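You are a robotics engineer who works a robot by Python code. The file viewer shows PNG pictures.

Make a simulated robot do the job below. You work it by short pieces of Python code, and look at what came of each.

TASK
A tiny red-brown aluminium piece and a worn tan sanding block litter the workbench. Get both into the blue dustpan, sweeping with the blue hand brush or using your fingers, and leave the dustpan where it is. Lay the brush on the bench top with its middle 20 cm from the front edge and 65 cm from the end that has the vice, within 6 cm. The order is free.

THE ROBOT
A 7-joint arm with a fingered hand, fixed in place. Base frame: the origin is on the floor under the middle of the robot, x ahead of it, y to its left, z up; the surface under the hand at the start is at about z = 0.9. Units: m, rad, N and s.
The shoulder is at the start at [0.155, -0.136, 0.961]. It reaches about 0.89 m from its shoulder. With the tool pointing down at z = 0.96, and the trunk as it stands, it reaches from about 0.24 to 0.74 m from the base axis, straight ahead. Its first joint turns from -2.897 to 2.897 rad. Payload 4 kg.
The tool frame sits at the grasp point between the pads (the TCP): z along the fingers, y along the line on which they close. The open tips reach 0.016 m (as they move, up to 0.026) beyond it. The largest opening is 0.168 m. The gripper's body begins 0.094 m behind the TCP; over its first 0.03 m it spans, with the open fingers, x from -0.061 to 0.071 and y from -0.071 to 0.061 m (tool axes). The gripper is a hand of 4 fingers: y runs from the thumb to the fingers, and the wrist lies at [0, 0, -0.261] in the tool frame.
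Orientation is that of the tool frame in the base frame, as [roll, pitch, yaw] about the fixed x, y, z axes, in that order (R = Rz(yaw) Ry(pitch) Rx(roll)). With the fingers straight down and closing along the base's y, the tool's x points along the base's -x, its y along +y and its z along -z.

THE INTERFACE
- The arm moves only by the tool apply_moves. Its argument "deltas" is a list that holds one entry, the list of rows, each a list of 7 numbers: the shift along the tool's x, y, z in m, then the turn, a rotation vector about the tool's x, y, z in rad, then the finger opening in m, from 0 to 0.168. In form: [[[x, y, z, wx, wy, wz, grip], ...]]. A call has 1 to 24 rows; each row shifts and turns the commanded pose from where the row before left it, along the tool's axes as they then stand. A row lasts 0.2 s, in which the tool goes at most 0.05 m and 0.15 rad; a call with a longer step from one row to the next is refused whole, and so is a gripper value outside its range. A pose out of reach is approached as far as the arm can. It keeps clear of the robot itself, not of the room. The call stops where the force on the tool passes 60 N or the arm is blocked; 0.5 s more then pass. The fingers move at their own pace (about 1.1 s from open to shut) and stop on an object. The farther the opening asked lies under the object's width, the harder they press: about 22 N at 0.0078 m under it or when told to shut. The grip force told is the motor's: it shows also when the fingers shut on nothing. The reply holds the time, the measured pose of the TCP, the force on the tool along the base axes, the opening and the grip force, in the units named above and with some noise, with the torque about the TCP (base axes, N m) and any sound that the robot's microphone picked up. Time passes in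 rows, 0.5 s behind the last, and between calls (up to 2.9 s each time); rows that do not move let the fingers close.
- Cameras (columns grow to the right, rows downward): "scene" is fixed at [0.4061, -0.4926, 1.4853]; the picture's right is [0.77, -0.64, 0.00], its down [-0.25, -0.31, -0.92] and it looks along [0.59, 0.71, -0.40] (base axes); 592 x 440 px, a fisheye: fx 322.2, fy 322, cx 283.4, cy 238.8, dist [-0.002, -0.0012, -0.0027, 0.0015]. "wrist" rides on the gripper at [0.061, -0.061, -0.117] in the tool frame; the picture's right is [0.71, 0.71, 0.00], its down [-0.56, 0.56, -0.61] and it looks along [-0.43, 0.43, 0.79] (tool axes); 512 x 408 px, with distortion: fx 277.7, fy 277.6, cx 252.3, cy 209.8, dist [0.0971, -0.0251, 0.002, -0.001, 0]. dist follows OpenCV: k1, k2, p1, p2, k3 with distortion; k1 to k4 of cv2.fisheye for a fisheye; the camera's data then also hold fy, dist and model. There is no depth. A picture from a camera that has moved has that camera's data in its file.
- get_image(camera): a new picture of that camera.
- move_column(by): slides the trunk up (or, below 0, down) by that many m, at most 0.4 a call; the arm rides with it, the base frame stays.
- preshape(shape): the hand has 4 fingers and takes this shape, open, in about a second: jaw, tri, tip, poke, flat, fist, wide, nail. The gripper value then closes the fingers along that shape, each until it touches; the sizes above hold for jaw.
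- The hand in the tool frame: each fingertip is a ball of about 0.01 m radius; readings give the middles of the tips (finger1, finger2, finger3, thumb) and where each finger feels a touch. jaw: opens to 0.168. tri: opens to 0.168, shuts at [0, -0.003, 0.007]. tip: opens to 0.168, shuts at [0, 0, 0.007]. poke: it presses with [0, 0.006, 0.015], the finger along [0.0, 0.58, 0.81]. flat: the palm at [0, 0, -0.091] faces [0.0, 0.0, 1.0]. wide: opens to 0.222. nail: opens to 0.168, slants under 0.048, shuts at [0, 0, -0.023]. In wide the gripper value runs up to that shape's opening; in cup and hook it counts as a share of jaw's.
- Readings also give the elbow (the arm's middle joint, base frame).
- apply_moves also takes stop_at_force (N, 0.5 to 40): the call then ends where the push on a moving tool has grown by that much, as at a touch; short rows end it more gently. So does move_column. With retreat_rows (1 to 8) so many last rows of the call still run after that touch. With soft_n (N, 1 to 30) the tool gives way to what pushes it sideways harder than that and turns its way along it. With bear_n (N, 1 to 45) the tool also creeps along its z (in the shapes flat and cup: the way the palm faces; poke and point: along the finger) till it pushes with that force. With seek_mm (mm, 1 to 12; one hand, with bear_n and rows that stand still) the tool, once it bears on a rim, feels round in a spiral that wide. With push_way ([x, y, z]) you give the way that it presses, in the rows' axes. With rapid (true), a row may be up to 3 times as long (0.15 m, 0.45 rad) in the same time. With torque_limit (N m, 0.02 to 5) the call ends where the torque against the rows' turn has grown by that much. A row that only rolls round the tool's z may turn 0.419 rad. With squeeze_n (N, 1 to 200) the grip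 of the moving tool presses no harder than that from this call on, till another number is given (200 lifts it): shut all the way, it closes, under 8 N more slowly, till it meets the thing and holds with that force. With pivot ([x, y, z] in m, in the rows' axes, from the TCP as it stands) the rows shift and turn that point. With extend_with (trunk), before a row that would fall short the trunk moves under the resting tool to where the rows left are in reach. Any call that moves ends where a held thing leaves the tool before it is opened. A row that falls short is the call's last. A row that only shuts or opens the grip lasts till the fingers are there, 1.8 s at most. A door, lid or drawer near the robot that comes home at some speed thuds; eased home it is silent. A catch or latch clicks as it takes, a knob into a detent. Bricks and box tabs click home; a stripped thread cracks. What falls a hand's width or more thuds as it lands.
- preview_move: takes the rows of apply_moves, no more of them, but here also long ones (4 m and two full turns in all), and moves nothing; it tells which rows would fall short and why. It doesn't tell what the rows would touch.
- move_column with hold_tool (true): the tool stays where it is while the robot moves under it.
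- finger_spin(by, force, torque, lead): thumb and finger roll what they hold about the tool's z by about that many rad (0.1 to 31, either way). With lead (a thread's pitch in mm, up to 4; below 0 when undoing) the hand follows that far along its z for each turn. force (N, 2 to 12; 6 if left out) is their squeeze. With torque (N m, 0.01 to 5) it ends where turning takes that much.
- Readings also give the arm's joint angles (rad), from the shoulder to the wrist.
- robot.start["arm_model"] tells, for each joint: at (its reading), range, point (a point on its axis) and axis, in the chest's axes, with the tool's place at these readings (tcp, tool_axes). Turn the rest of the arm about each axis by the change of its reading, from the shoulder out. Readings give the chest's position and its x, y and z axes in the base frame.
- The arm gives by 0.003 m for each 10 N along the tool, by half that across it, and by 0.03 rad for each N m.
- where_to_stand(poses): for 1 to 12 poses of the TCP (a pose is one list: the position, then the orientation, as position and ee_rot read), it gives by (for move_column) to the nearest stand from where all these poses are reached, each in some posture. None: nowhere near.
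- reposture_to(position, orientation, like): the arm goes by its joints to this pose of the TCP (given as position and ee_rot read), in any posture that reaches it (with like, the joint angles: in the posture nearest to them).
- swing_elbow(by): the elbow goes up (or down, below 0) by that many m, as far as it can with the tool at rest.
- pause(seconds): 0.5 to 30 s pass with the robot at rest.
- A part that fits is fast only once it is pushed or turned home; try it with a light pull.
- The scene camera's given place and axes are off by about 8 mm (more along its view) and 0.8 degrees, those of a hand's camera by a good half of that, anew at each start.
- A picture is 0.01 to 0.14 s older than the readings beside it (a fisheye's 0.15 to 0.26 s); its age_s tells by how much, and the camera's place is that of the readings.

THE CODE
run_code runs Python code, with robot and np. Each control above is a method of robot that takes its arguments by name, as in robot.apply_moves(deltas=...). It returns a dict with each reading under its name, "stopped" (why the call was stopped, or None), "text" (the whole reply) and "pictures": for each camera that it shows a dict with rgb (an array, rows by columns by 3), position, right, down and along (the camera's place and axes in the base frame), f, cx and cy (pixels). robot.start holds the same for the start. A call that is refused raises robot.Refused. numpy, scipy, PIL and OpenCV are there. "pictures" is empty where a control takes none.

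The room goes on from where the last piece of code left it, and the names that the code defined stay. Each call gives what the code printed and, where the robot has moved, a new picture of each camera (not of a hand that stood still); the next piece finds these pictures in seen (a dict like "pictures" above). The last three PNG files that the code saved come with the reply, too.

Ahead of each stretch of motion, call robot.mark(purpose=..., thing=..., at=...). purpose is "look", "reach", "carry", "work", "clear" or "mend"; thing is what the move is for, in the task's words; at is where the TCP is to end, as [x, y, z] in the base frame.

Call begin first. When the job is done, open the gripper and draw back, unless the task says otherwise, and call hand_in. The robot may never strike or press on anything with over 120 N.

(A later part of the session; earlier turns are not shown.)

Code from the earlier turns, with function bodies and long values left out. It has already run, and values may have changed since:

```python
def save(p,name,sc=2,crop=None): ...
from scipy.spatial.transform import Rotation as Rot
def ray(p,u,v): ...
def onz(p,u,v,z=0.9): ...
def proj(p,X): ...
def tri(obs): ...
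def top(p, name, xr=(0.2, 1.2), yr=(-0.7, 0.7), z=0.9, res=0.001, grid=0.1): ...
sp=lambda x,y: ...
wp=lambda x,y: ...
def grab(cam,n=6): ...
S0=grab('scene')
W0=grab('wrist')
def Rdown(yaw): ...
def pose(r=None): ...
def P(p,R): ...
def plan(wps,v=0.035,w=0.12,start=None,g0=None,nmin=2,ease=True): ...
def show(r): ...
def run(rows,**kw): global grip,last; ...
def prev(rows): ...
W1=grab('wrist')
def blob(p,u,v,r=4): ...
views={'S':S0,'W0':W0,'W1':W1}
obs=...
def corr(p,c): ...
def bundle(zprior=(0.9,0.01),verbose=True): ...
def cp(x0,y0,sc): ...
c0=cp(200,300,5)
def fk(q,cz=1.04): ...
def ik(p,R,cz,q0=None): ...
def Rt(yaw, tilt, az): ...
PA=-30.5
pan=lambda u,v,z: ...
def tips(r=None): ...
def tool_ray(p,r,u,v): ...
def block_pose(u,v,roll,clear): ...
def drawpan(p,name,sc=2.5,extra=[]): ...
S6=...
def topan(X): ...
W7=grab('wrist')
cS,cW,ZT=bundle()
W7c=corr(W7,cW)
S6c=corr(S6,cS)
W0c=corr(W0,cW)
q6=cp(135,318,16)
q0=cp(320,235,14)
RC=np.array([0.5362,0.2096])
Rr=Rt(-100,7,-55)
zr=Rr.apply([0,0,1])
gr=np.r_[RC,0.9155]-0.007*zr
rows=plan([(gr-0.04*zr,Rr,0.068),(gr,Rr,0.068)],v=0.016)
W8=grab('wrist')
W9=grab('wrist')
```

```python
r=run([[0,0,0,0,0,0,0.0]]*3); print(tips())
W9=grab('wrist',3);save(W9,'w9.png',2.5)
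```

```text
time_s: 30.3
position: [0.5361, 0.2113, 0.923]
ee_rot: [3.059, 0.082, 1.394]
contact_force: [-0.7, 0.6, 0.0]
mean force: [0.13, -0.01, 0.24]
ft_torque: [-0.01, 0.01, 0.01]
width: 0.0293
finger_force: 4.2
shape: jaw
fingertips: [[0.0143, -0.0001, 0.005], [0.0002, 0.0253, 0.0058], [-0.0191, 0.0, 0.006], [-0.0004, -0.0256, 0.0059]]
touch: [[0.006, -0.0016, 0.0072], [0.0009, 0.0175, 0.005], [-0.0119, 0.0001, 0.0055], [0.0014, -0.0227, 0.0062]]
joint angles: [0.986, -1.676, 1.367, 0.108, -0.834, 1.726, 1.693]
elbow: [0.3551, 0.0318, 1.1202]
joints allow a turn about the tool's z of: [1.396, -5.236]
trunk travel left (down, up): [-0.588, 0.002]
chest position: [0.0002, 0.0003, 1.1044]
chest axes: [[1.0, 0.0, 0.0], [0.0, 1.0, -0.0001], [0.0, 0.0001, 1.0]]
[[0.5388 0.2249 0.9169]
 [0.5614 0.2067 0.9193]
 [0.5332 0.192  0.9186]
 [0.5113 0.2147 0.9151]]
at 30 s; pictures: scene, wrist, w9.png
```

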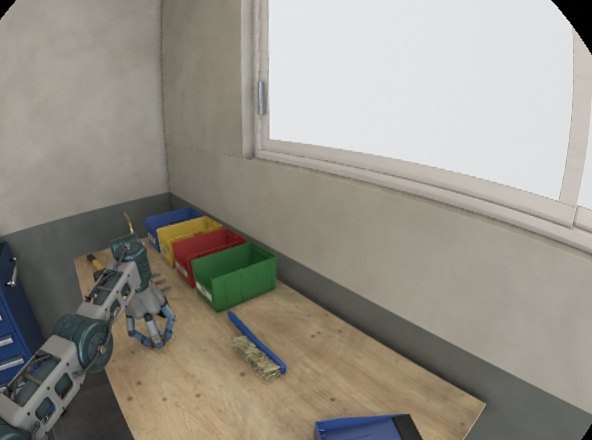

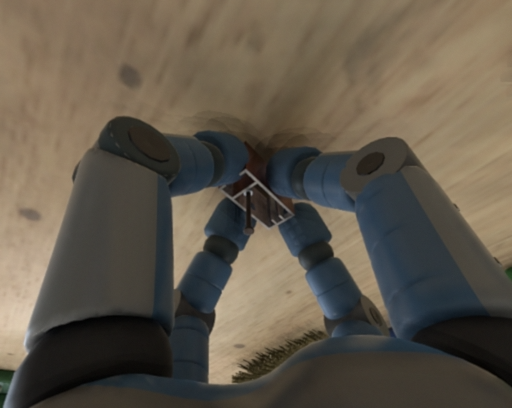

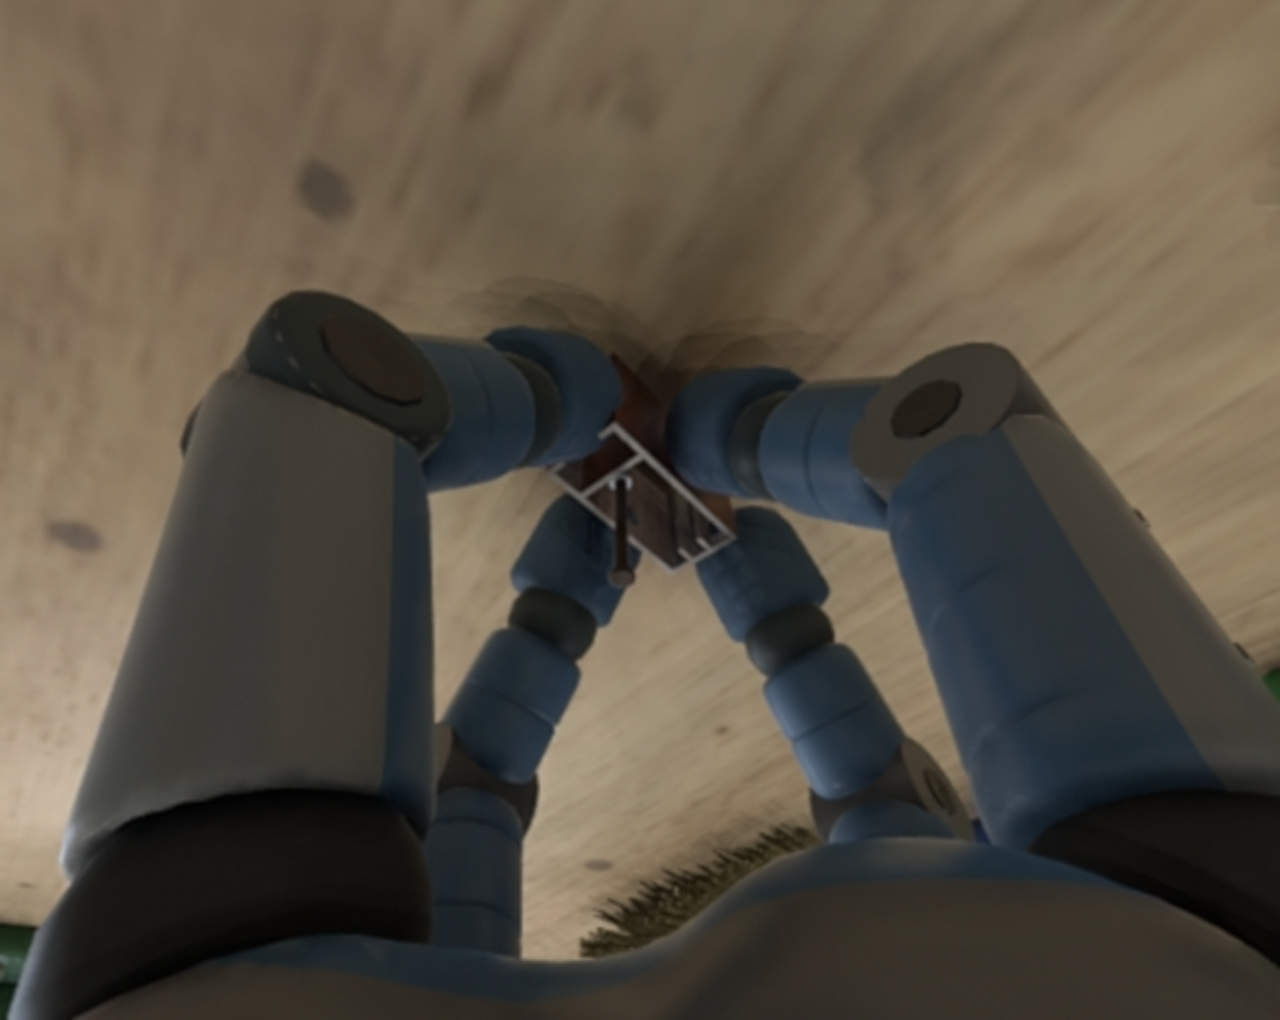

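```python
p0,R0=pose()
r_in=R0.inv().apply(np.array([0.536,0.2088,0.899])-p0)
rc_in=[R0.inv().apply(np.array([0.536,0.2088,0.899])+Rot.from_euler('z',-10,degrees=True).apply([a*.0195,b*.009,0])-p0) for a in(-1,1) for b in(-1,1)]
def red_pose(u,v,tilt,clear):
    R=Rt(-75.5,tilt,PA); low=min(R.apply(np.array(rc_in))[:,2]); c=pan(u,v,0)
    p=c-R.apply(r_in); p[2]=0.903+clear-low; return p,R
pa,Ra=red_pose(0.09,0.068,17,0.08); pm,Rm=red_pose(0.092,0.068,15,0.04); pb,Rb2=red_pose(0.092,0.068,11.5,0.0)
print(pa,pm,pb)
mid=np.array([0.55,0.16,0.99])
rows=plan([(p0+[0,0,0.035],R0,0.),(mid,R0,0.),(pa,Ra,0.),(pm,Rm,0.)],v=0.037,w=0.11)
prev(rows); print(np.array([a for a,b in plan.pts]).round(3))
```

```text
[ 0.72341144 -0.35177823  1.00986891] [ 0.72583723 -0.35320713  0.96937889] [ 0.72707989 -0.35393912  0.92844441]
20 rows: every row is in reach
fingertips at the last pose, as now bent (base frame): [[0.721, -0.341, 0.963], [0.748, -0.347, 0.97], [0.729, -0.372, 0.969], [0.7, -0.361, 0.961]]
[[ 0.536  0.211  0.943]
 [ 0.538  0.204  0.971]
 [ 0.548  0.167  0.989]
 [ 0.558  0.134  0.992]
 [ 0.569  0.098  0.995]
 [ 0.581  0.058  0.998]
 [ 0.594  0.016  1.   ]
 [ 0.608 -0.028  1.002]
 [ 0.622 -0.073  1.004]
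 [ 0.637 -0.117  1.005]
 [ 0.651 -0.16   1.006]
 [ 0.665 -0.201  1.007]
 [ 0.678 -0.238  1.008]
 [ 0.69  -0.272  1.009]
 [ 0.701 -0.301  1.009]
 [ 0.71  -0.325  1.01 ]
 [ 0.717 -0.341  1.01 ]
 [ 0.722 -0.351  1.01 ]
 [ 0.725 -0.353  0.992]
 [ 0.726 -0.353  0.969]]
at 30 s; pictures: scene, wrist
```

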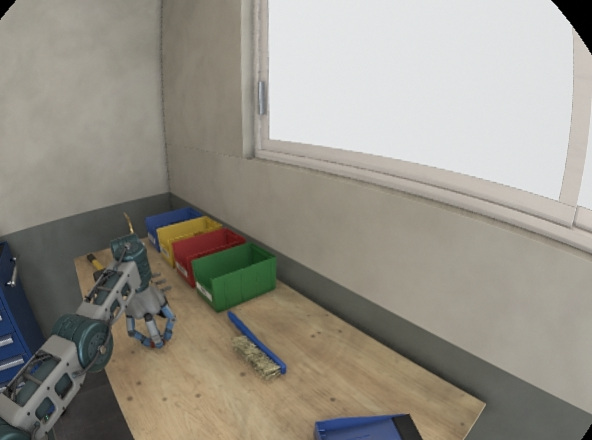

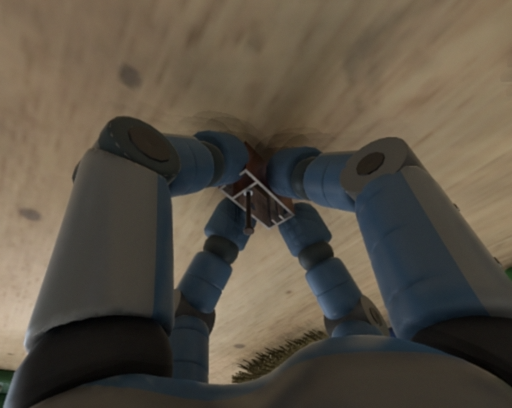

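```python
robot.mark(purpose='carry',thing='red-brown aluminium piece',at=[float(x) for x in pb])
r=run(rows); print(pm,tips())
W10=grab('wrist',3);drawpan(corr(W10,cW),'w10.png')
```

```text
time_s: 35.0
position: [0.7224, -0.3545, 0.97]
ee_rot: [2.953, 0.184, 1.797]
contact_force: [0.5, -0.1, 0.2]
ft_torque: [0.01, -0.02, 0.0]
width: 0.0294
finger_force: 4.4
shape: jaw
fingertips: [[0.0143, -0.0001, 0.005], [0.0002, 0.0253, 0.0058], [-0.0191, 0.0, 0.006], [0.0004, -0.0253, 0.0051]]
touch: [[0.0067, -0.0013, 0.0073], [0.0011, 0.0188, 0.0048], [-0.0108, 0.0007, 0.0061], [0.0009, -0.0229, 0.0059]]
joint angles: [0.129, 0.531, 1.346, 0.026, -0.468, 1.499, -0.435]
elbow: [0.4366, -0.1811, 1.1342]
joints allow a turn about the tool's z of: [3.665, -2.618]
trunk travel left (down, up): [-0.588, 0.002]
chest position: [-0.0009, 0.001, 1.1083]
chest axes: [[1.0, 0.0, -0.0001], [0.0, 1.0, 0.0], [0.0001, 0.0, 1.0]]
[ 0.72583723 -0.35320713  0.96937889] [[ 0.7203 -0.3415  0.9625]
 [ 0.7477 -0.3487  0.969 ]
 [ 0.7279 -0.3736  0.9677]
 [ 0.6994 -0.3612  0.9603]]
at 35 s; pictures: scene, wrist, w10.png
```

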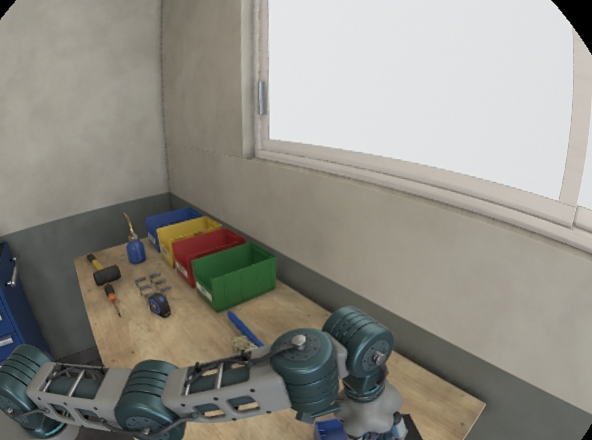

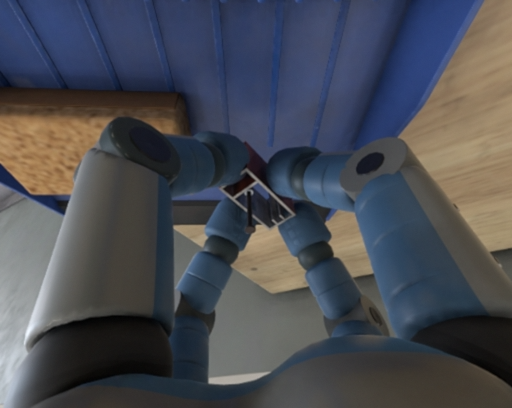

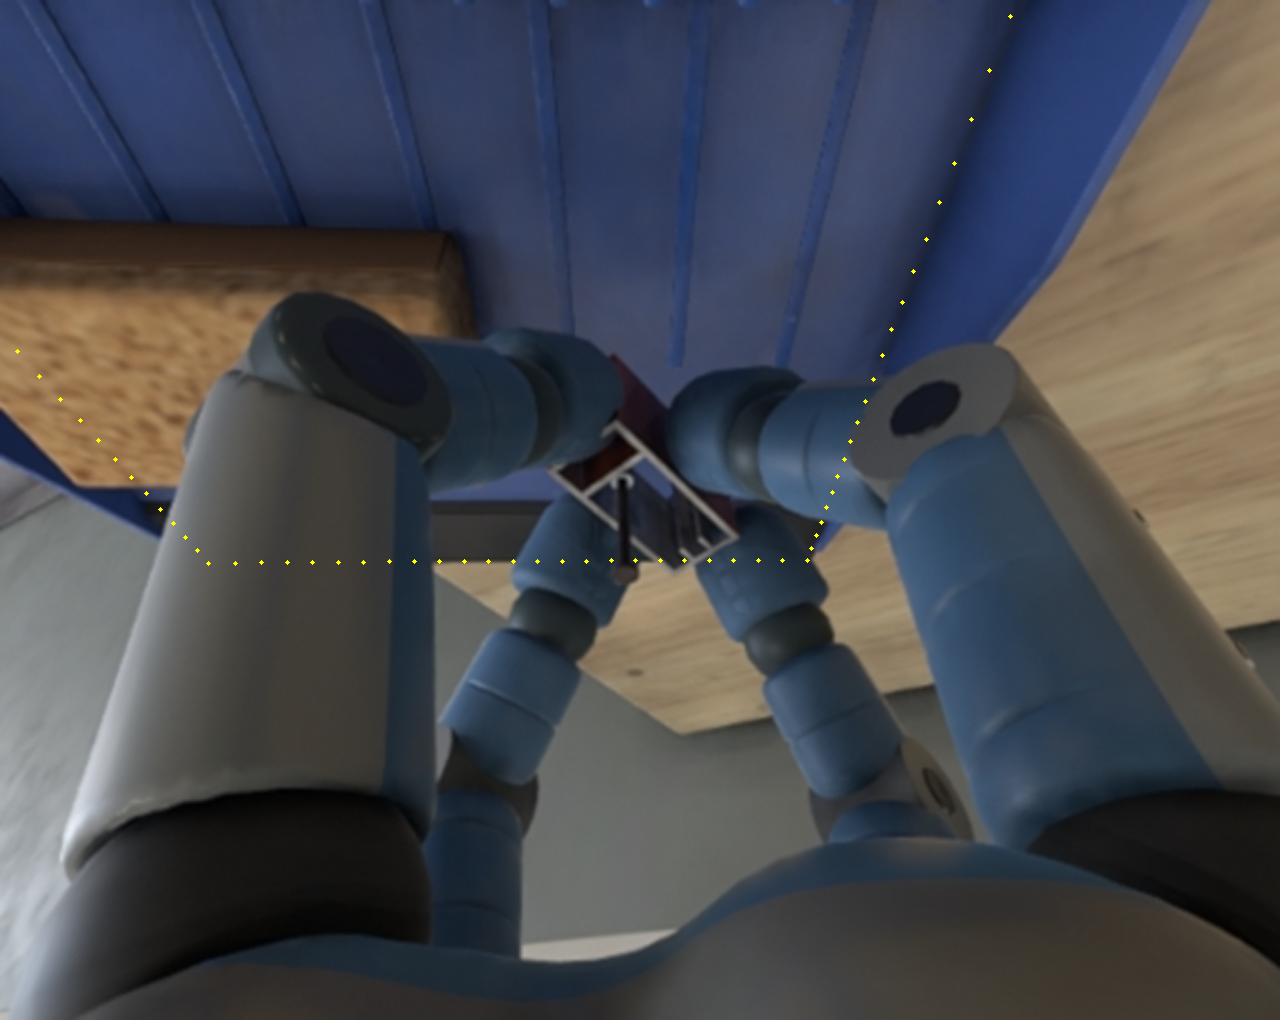

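```python
for t in (12,13,14):
    pb,Rb2=red_pose(0.088,0.068,t,-0.0015)
    rows=plan([(pb,Rb2,0.)],v=0.012,ease=False); pv_=robot.preview_move(deltas=[rows])['text']; print(t,pb,pv_)
    if 'every row' in pv_: break
r=run(rows,stop_at_force=2.0); print(r['stopped'],tips())
```

```text
12 [ 0.72345495 -0.35180387  0.9270838 ] every row is in reach
fingertips at the last pose, as now bent (base frame): [[0.722, -0.338, 0.92], [0.749, -0.344, 0.926], [0.73, -0.369, 0.925], [0.701, -0.358, 0.919]]
time_s: 38.3
position: [0.7242, -0.3501, 0.9288]
ee_rot: [2.993, 0.147, 1.819]
contact_force: [0.8, 0.7, 1.6]
ft_torque: [0.02, 0.02, 0.0]
width: 0.0304
finger_force: 3.8
shape: jaw
fingertips: [[0.0143, -0.0001, 0.005], [0.0002, 0.0253, 0.0058], [-0.0191, 0.0, 0.006], [0.0006, -0.0248, 0.0044]]
touch: [[0.007, -0.0006, 0.0068], [0.0003, 0.0179, 0.0055], [-0.0112, 0.0014, 0.0062], [0.0021, -0.0228, 0.0062]]
joint angles: [0.141, 0.466, 1.382, 0.07, -0.175, 1.482, -0.689]
elbow: [0.4422, -0.1725, 1.1159]
joints allow a turn about the tool's z of: [3.665, -2.443]
trunk travel left (down, up): [-0.585, 0.005]
chest position: [-0.0003, 0.0003, 1.1008]
chest axes: [[1.0, 0.0, 0.0], [0.0, 1.0, 0.0], [0.0, 0.0, 1.0]]
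stopped in row 4: the force on the tool changed by as much as was asked; the commanded pose now lies on the row's line, as far along as the tool got
stopped in row 4: the force on the tool changed by as much as was asked; the commanded pose now lies on the row's line, as far along as the tool got [[ 0.7215 -0.3369  0.9218]
 [ 0.7493 -0.3438  0.9268]
 [ 0.7299 -0.369   0.9257]
 [ 0.7012 -0.3565  0.9208]]
at 38 s; pictures: scene, wrist
```

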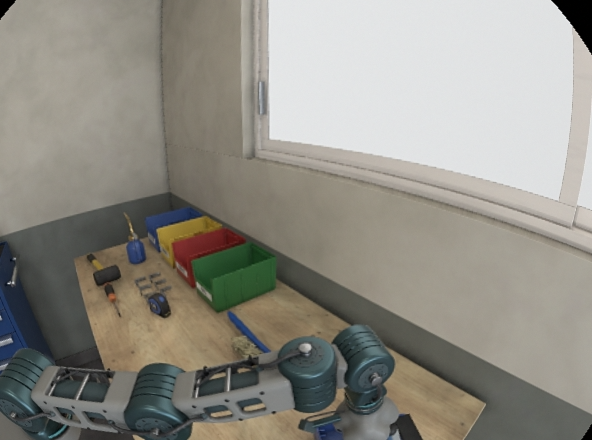

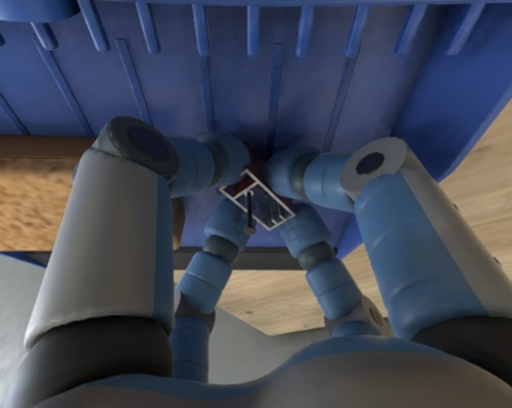

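```python
pa2=pan(0.082,0.066,1.015)
robot.mark(purpose='clear',thing='red-brown aluminium piece',at=[float(x) for x in pa2])
r=run([[0,0,0,0,0,0,0.056]]); print(tips())
if np.linalg.norm(r['contact_force'])<4 and r['width']>0.05:
    p0,R0=pose()
    rows=plan([(p0+[0,0,0.04],Rt(-75.5,15,PA),0.056),(pa2,Rt(-75.5,17,PA),0.07)],v=0.022); prev(rows); r=run(rows)
    W11=grab('wrist');drawpan(corr(W11,cW),'w11.png')
    save(W0,'a.png',9,(140,220,275,325)); save(W7,'b.png',5,(235,240,435,385))
```

```text
time_s: 40.0
position: [0.7243, -0.3518, 0.9302]
ee_rot: [2.988, 0.154, 1.817]
contact_force: [0.1, -0.2, 0.0]
mean force: [0.0, 0.05, 0.28]
ft_torque: [0.0, 0.0, -0.01]
width: 0.0556
finger_force: 0.0
shape: jaw
fingertips: [[0.0369, 0.0002, 0.0067], [-0.0002, 0.0368, 0.0068], [-0.0378, -0.0005, 0.0062], [0.0002, -0.0371, 0.0059]]
joint angles: [0.122, 0.49, 1.388, 0.056, -0.178, 1.482, -0.689]
elbow: [0.4435, -0.173, 1.1133]
joints allow a turn about the tool's z of: [3.665, -2.443]
trunk travel left (down, up): [-0.585, 0.005]
chest position: [-0.0003, 0.0002, 1.1008]
chest axes: [[1.0, 0.0, 0.0], [0.0, 1.0, 0.0], [0.0, 0.0, 1.0]]
[[ 0.7168 -0.3171  0.918 ]
 [ 0.7607 -0.343   0.9292]
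 [ 0.7341 -0.3888  0.9299]
 [ 0.69   -0.362   0.9188]]
5 rows: every row is in reach
fingertips at the last pose, as now bent (base frame): [[0.716, -0.315, 1.002], [0.759, -0.341, 1.017], [0.732, -0.387, 1.017], [0.689, -0.36, 1.003]]
time_s: 41.4
position: [0.7219, -0.3498, 1.0164]
ee_rot: [2.936, 0.209, 1.802]
contact_force: [0.2, 0.0, -0.5]
ft_torque: [0.01, 0.03, 0.0]
width: 0.0701
finger_force: 0.1
shape: jaw
fingertips: [[0.0452, 0.0003, 0.0063], [-0.0006, 0.044, 0.007], [-0.0447, -0.0003, 0.0064], [0.0004, -0.0452, 0.0068]]
joint angles: [0.065, 0.572, 1.105, 0.302, -0.209, 1.44, -0.681]
elbow: [0.4254, -0.159, 1.1816]
joints allow a turn about the tool's z of: [3.665, -2.793]
trunk travel left (down, up): [-0.585, 0.005]
chest position: [0.0006, 0.0002, 1.098]
chest axes: [[1.0, 0.0, -0.0001], [0.0, 1.0, 0.0], [0.0001, 0.0, 1.0]]
at 41 s; pictures: scene, wrist, w11.png, a.png, b.png
```

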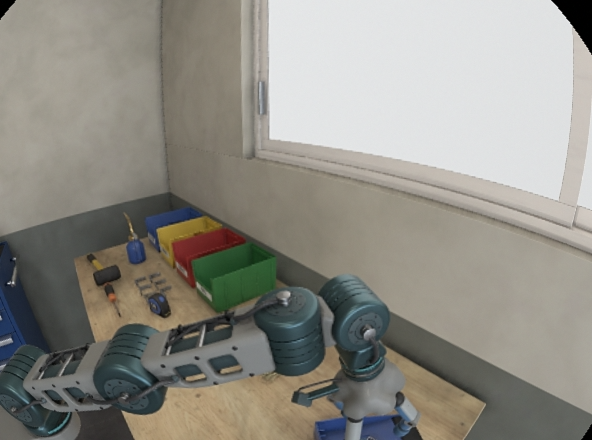

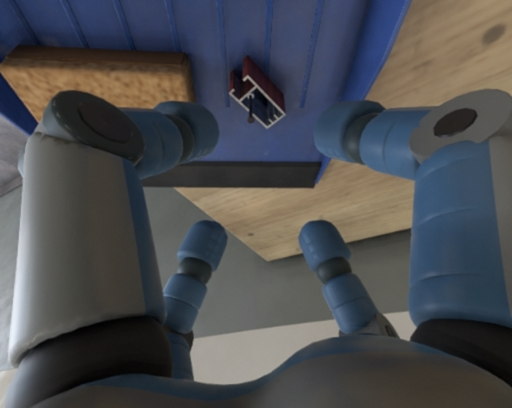

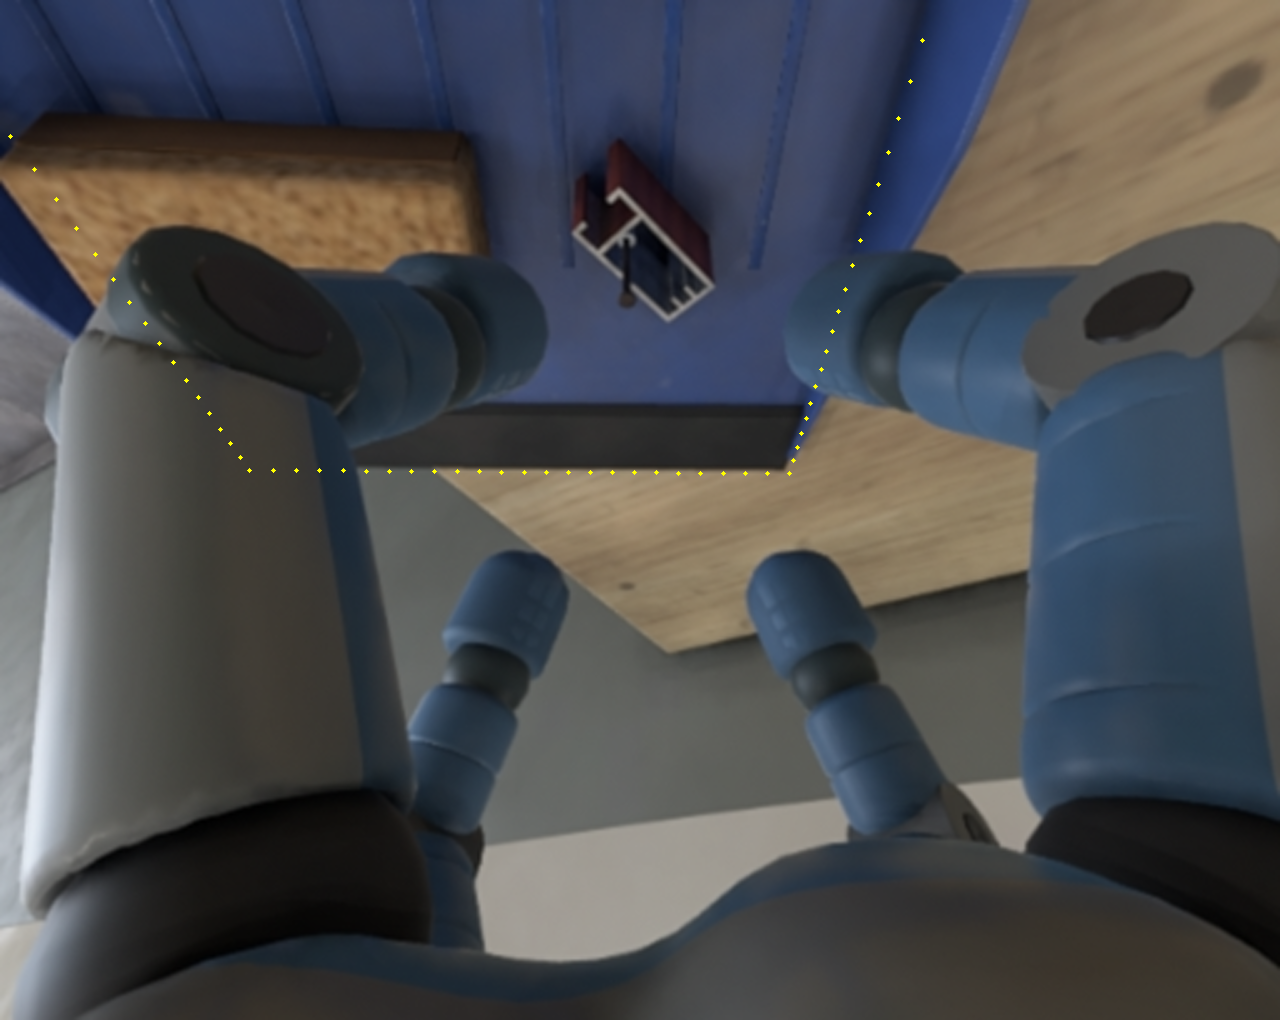

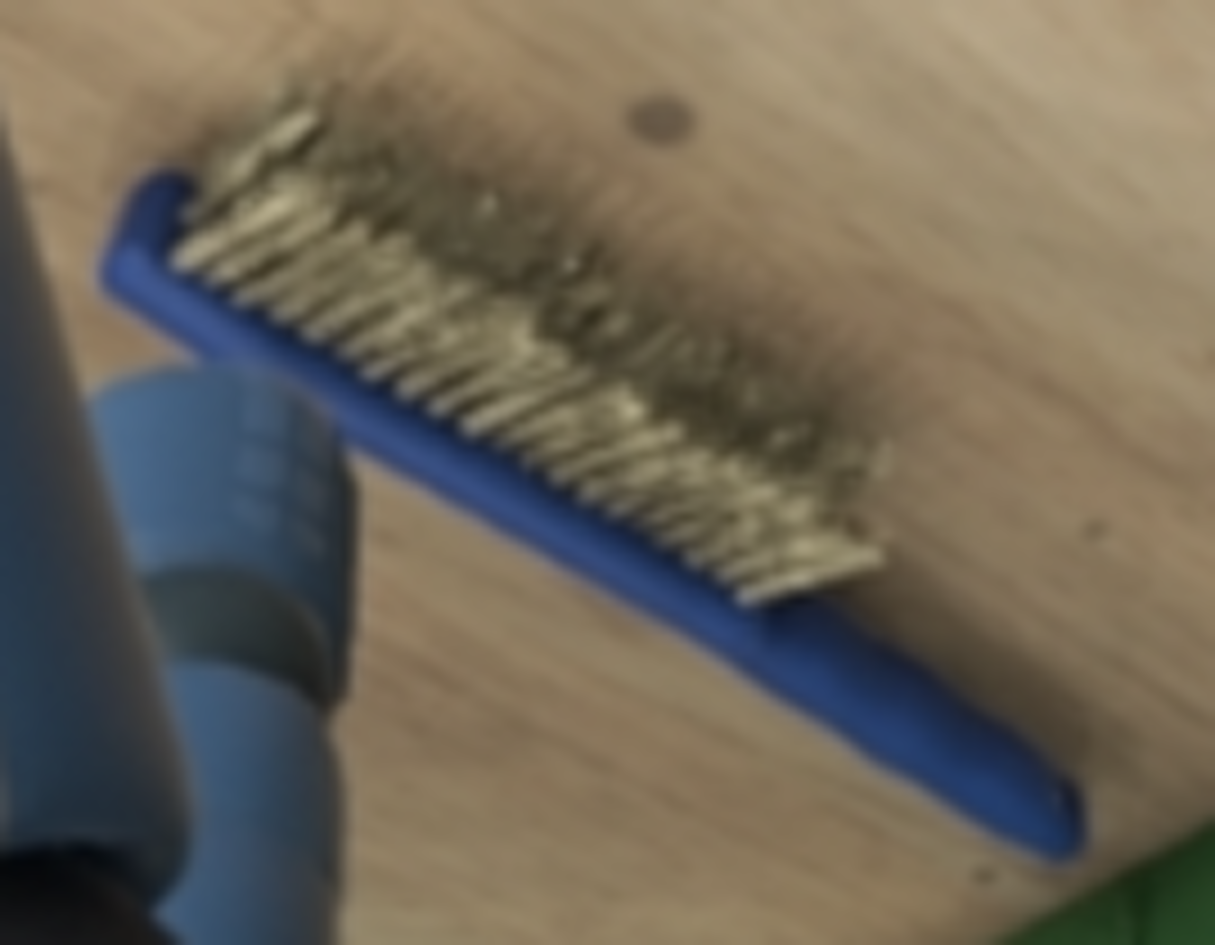

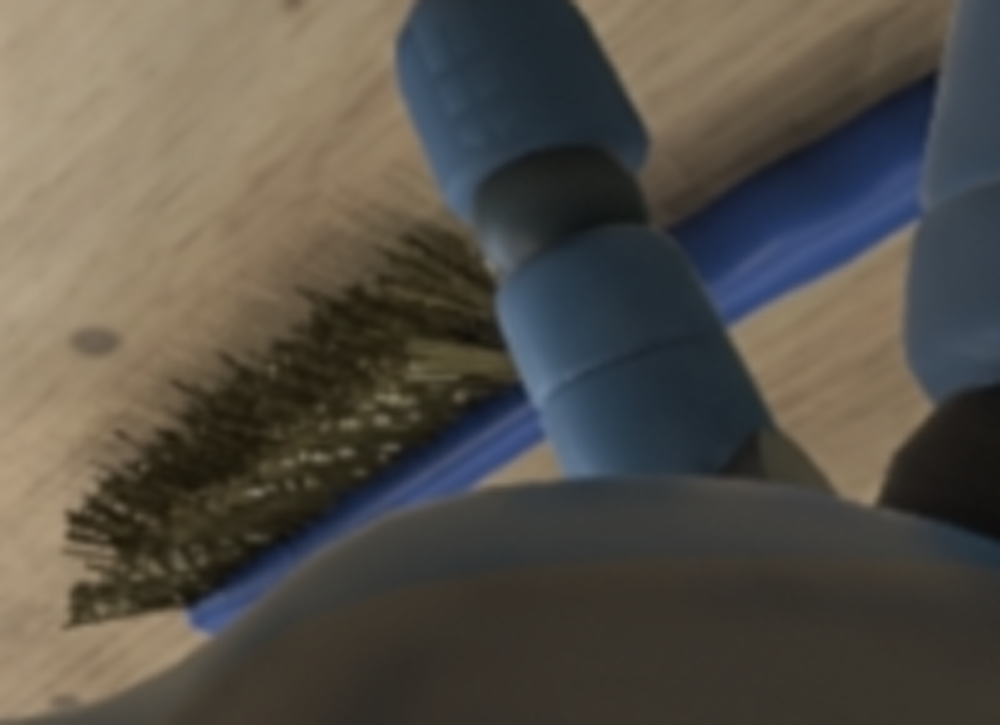

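```python
e0=cp(140,220,9);e7=cp(235,240,5)
S0c=corr(S0,cS);W1c=corr(W1,cW)
print('head end top',tri([(W0c,*e0(125,270)),(S0c,*c0(418,330)),(W7c,*e7(198,620)),(W1c,*wp(1072,420))]))
print('head end bottom',tri([(W0c,*e0(170,190)),(S0c,*c0(416,362)),(W1c,*wp(1047,398))]))
print('handle tip',tri([(W0c,*e0(1072,845)),(S0c,*c0(148,62))]))
print('bristle tip',tri([(W0c,*e0(885,555)),(S0c,*c0(168,192))]),tri([(W0c,*e0(315,115)),(S0c,*c0(335,392))]))
top(W0c,'a.png',xr=(0.66,0.84),yr=(-0.1,0.28),z=0.917,res=0.0003,grid=0.02)
top(S0c,'b.png',xr=(0.66,0.84),yr=(-0.1,0.28),z=0.917,res=0.0003,grid=0.02)
top(W7c,'c.png',xr=(0.66,0.84),yr=(-0.1,0.28),z=0.917,res=0.0003,grid=0.02)
print('front edge',[onz(W0c,*wp(*q),ZT).round(4) for q in [(708,0),(900,262),(1080,497)]],[onz(S0c,*sp(*q),ZT).round(4) for q in [(402,778),(305,535)]])
W11c=corr(W11,cW);print('end',onz(W11c,*wp(670,653),ZT),onz(W11c,*wp(440,470),ZT),onz(S0c,*sp(1456,670),ZT),onz(S0c,*sp(1392,778),ZT))
```

```text
head end top (array([ 0.74474904, -0.07669221,  0.92987876]), [0.0007, 0.0012, 0.0017, 0.0009])
head end bottom (array([ 0.74397524, -0.07612905,  0.9085332 ]), [0.0012, 0.0005, 0.0009])
handle tip (array([0.76573017, 0.20189326, 0.91867077]), [0.0001, 0.0001])
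bristle tip (array([0.70816565, 0.08515023, 0.92768151]), [0.0003, 0.0003]) (array([ 0.70074399, -0.0702754 ,  0.91352004]), [0.001, 0.001])
front edge [array([ 0.3657, -0.1739,  0.899 ]), array([ 0.365 , -0.0263,  0.899 ]), array([0.3656, 0.1808, 0.899 ])] [array([ 0.3663, -0.0521,  0.899 ]), array([0.3683, 0.241 , 0.899 ])]
end [ 1.01246159 -0.49751583  0.89903132] [ 0.78694842 -0.49654054  0.89903132] [ 1.01733405 -0.49749664  0.89903132] [ 0.88936757 -0.50073565  0.89903132]
at 41 s; pictures: a.png, b.png, c.png
```

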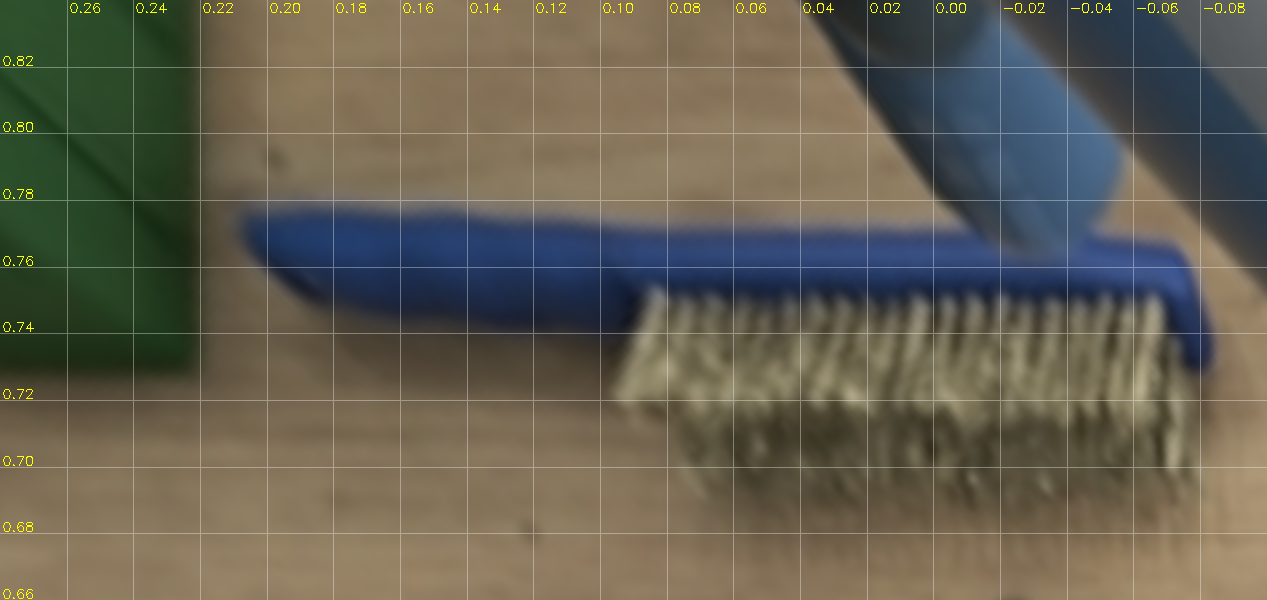

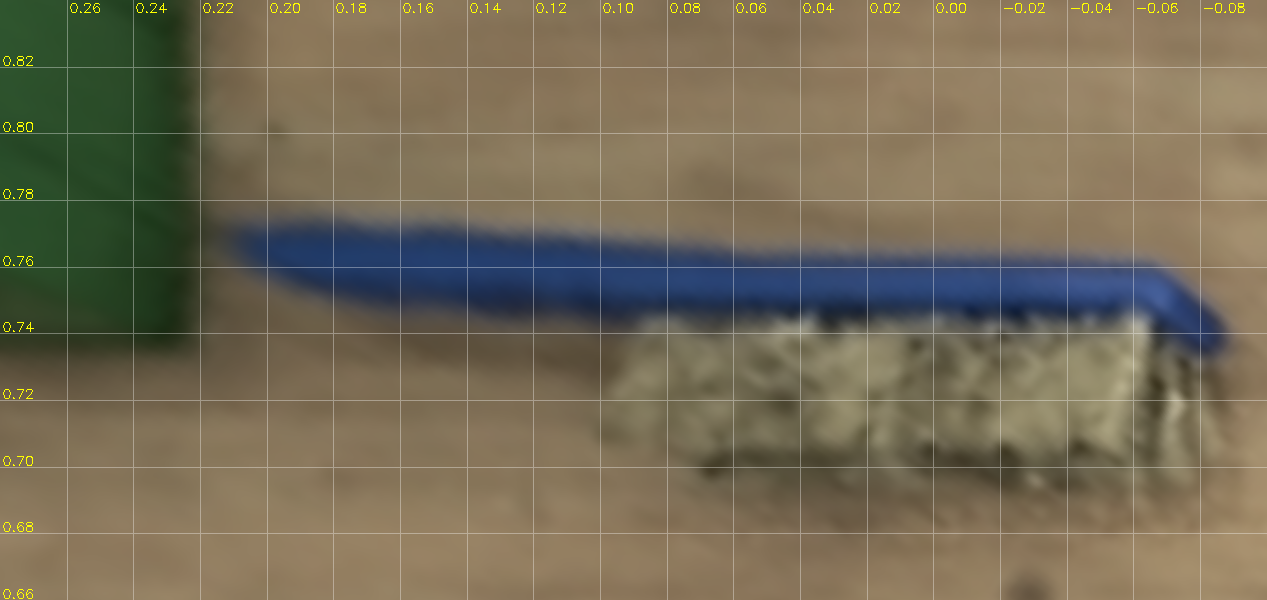

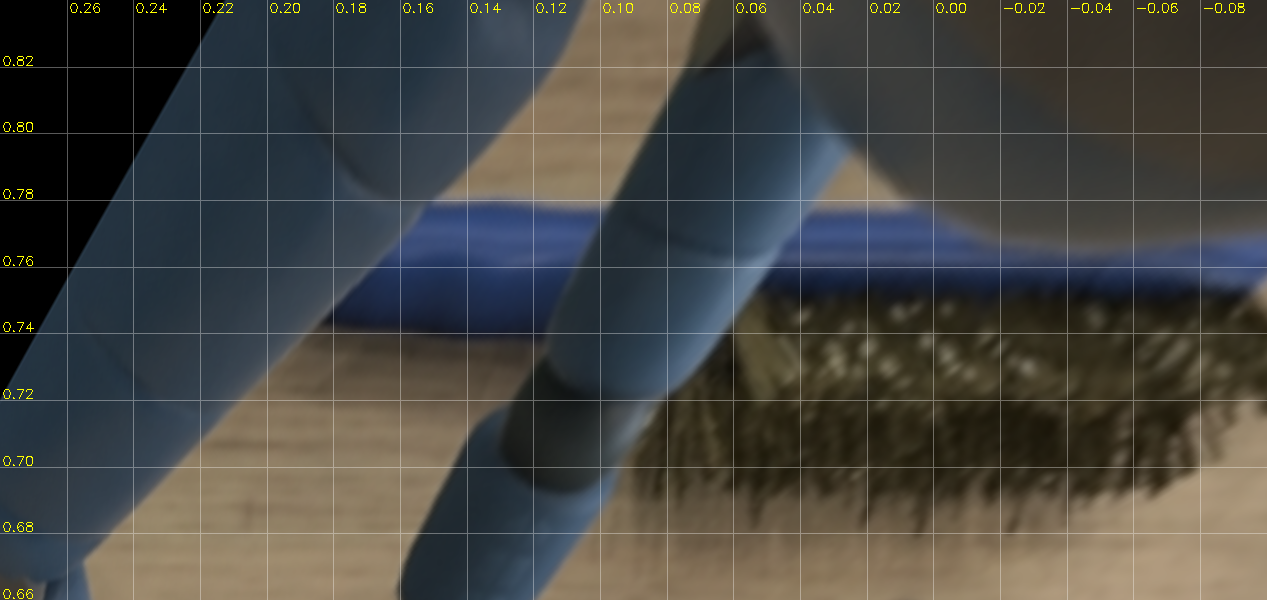

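```python
HC=np.array([0.758,0.132])
robot.mark(purpose='reach',thing='blue hand brush',at=[0.757,0.132,0.924])
for t in (10,12,14):
    Rh=Rt(-50,t,5)
    rows=plan([((0.752,0.131,0.985),Rh,0.07)],v=0.04); pv_=robot.preview_move(deltas=[rows])['text']; print(t,pv_)
    if 'every row' in pv_: break
if 'every row' in pv_:
    r=run(rows); W12=grab('wrist');save(W12,'w12.png',2.5)
    top(corr(W12,cW),'a.png',xr=(0.66,0.84),yr=(-0.1,0.28),z=0.918,res=0.0003,grid=0.02)
```

```text
10 every row is in reach
fingertips at the last pose, as now bent (base frame): [[0.724, 0.166, 0.975], [0.786, 0.16, 0.986], [0.782, 0.097, 0.984], [0.719, 0.103, 0.973]]
time_s: 44.7
position: [0.7509, 0.1306, 0.987]
ee_rot: [2.992, 0.102, 2.26]
contact_force: [0.0, -0.7, 0.5]
ft_torque: [0.03, 0.03, -0.01]
width: 0.0702
finger_force: 0.1
shape: jaw
fingertips: [[0.0452, 0.0003, 0.0063], [-0.0006, 0.044, 0.007], [-0.0447, -0.0003, 0.0064], [0.0004, -0.0452, 0.0068]]
joint angles: [-0.841, 0.869, 1.145, 0.339, -0.23, 1.477, -0.494]
elbow: [0.4241, 0.1156, 1.1814]
joints allow a turn about the tool's z of: [3.491, -3.491]
trunk travel left (down, up): [-0.585, 0.005]
chest position: [0.0004, 0.0004, 1.1078]
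chest axes: [[1.0, 0.0, 0.0], [0.0, 1.0, -0.0001], [0.0, 0.0001, 1.0]]
at 45 s; pictures: scene, wrist, w12.png, a.png
```

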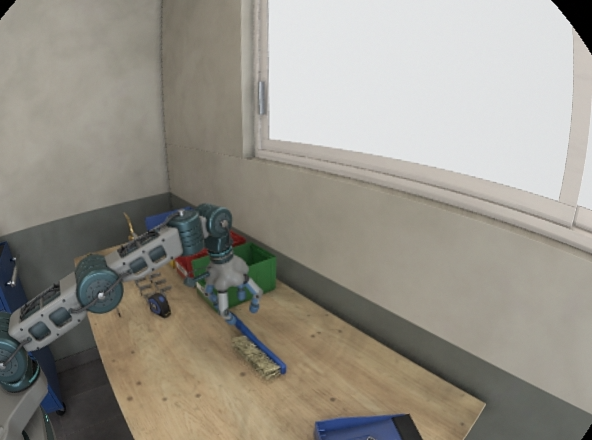

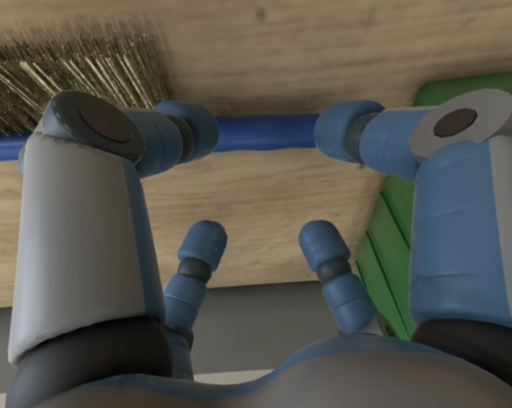

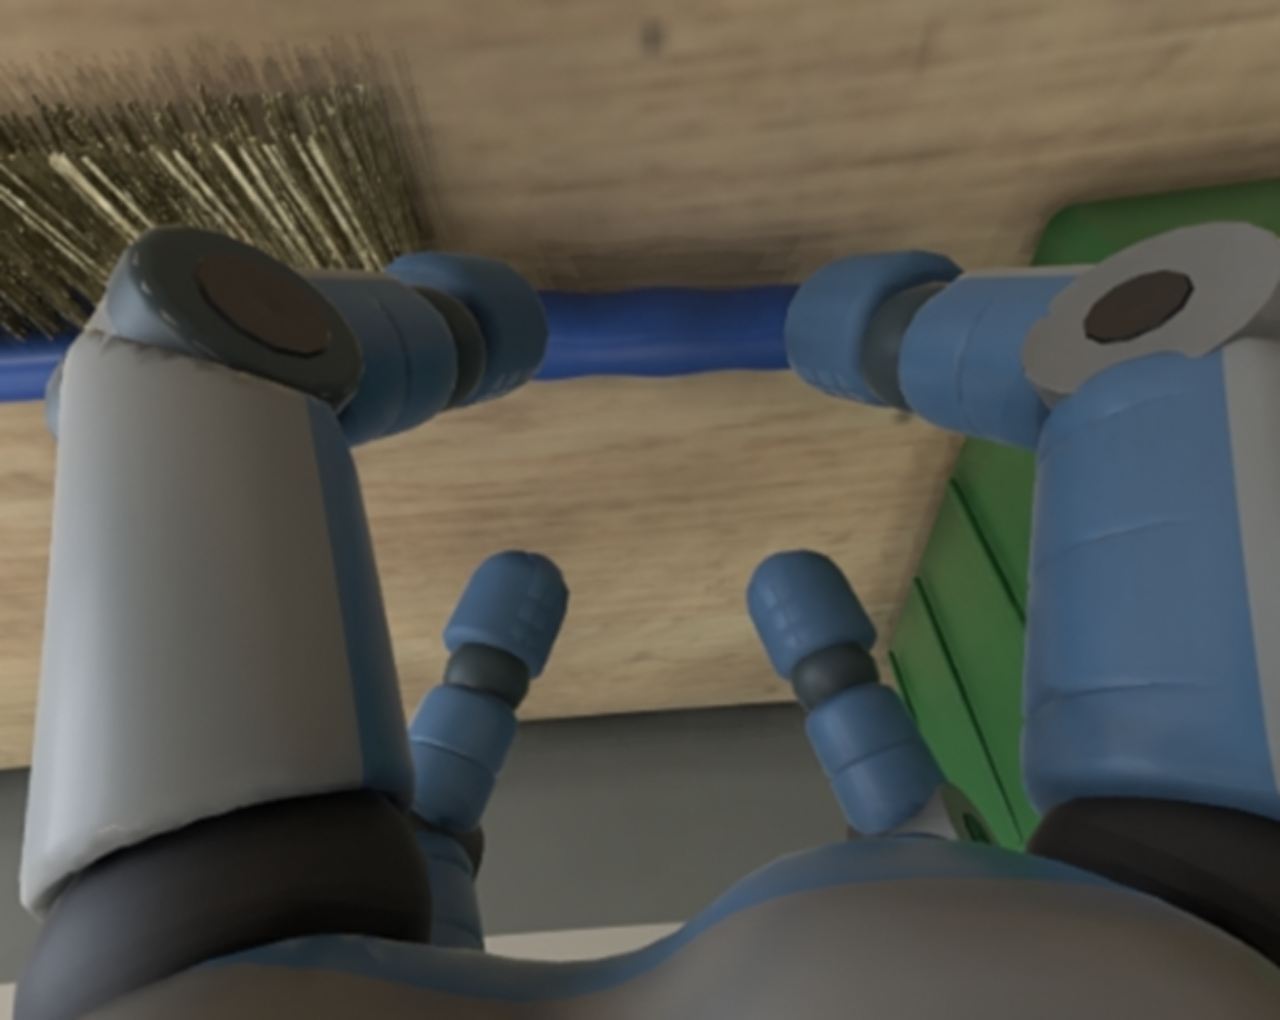

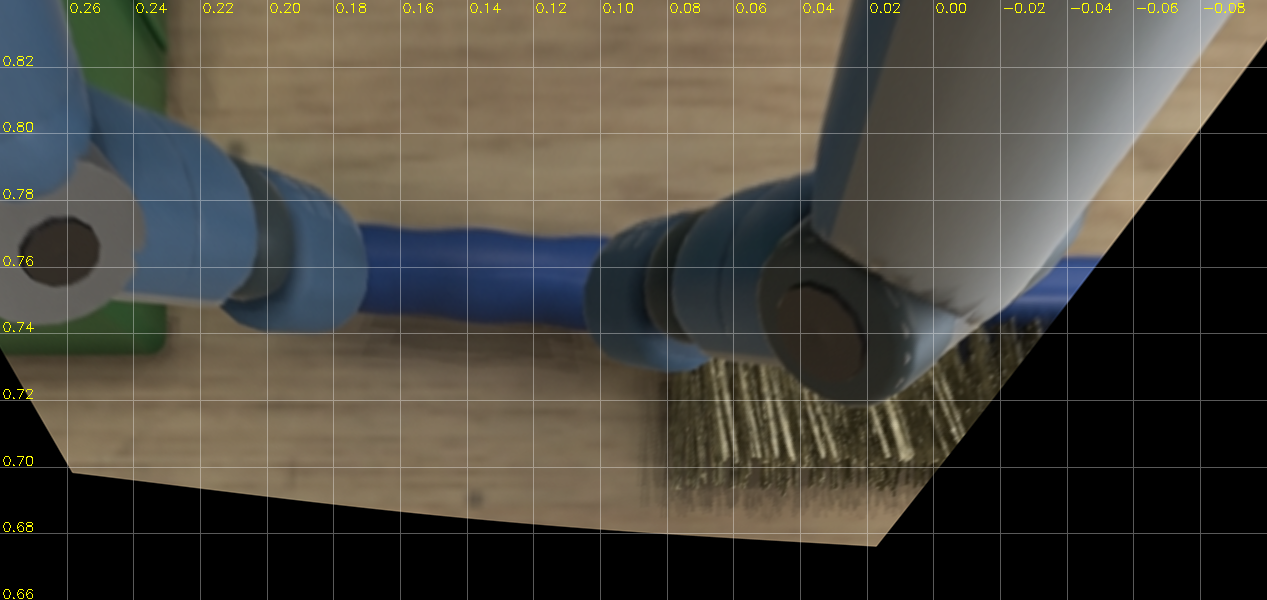

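```python
HC=np.array([0.7572,0.132])
for t in (6,7.5,9):
    Rh=Rt(-49.5,t,0); zh=Rh.apply([0,0,1]); gh=np.r_[HC,0.9165]-0.007*zh
    rows=plan([(gh,Rh,0.064)],v=0.016); pv_=robot.preview_move(deltas=[rows])['text']; print(t,pv_)
    if 'every row' in pv_: break
r=run(rows); print(gh,tips(),tips().mean(0))
W13=grab('wrist',3);save(W13,'w13.png',2.5)
top(corr(W13,cW),'a.png',xr=(0.70,0.82),yr=(0.04,0.22),z=0.918,res=0.0002,grid=0.01)
```

```text
6 every row is in reach
fingertips at the last pose, as now bent (base frame): [[0.729, 0.167, 0.913], [0.791, 0.162, 0.92], [0.787, 0.099, 0.919], [0.724, 0.104, 0.913]]
time_s: 46.2
position: [0.7555, 0.1318, 0.9263]
ee_rot: [3.06, 0.063, 2.274]
contact_force: [0.1, 0.1, 0.0]
ft_torque: [0.02, -0.02, -0.02]
width: 0.0649
finger_force: 0.1
shape: jaw
fingertips: [[0.0409, 0.0004, 0.0067], [-0.0004, 0.0421, 0.0071], [-0.0425, 0.0002, 0.0059], [-0.0004, -0.0423, 0.0066]]
joint angles: [-0.721, 0.695, 1.33, 0.155, -0.113, 1.555, -0.567]
elbow: [0.4472, 0.1145, 1.1284]
joints allow a turn about the tool's z of: [4.363, -3.316]
trunk travel left (down, up): [-0.592, -0.003]
chest position: [0.0003, -0.0004, 1.097]
chest axes: [[1.0, 0.0, 0.0], [0.0, 1.0, 0.0], [0.0, 0.0, 1.0]]
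[0.7564683  0.132      0.92346165] [[0.7301 0.1632 0.9171]
 [0.7884 0.1588 0.9227]
 [0.7837 0.0996 0.9231]
 [0.7244 0.1041 0.9163]] [0.75665  0.131425 0.9198  ]
at 46 s; pictures: scene, wrist, w13.png, a.png
```

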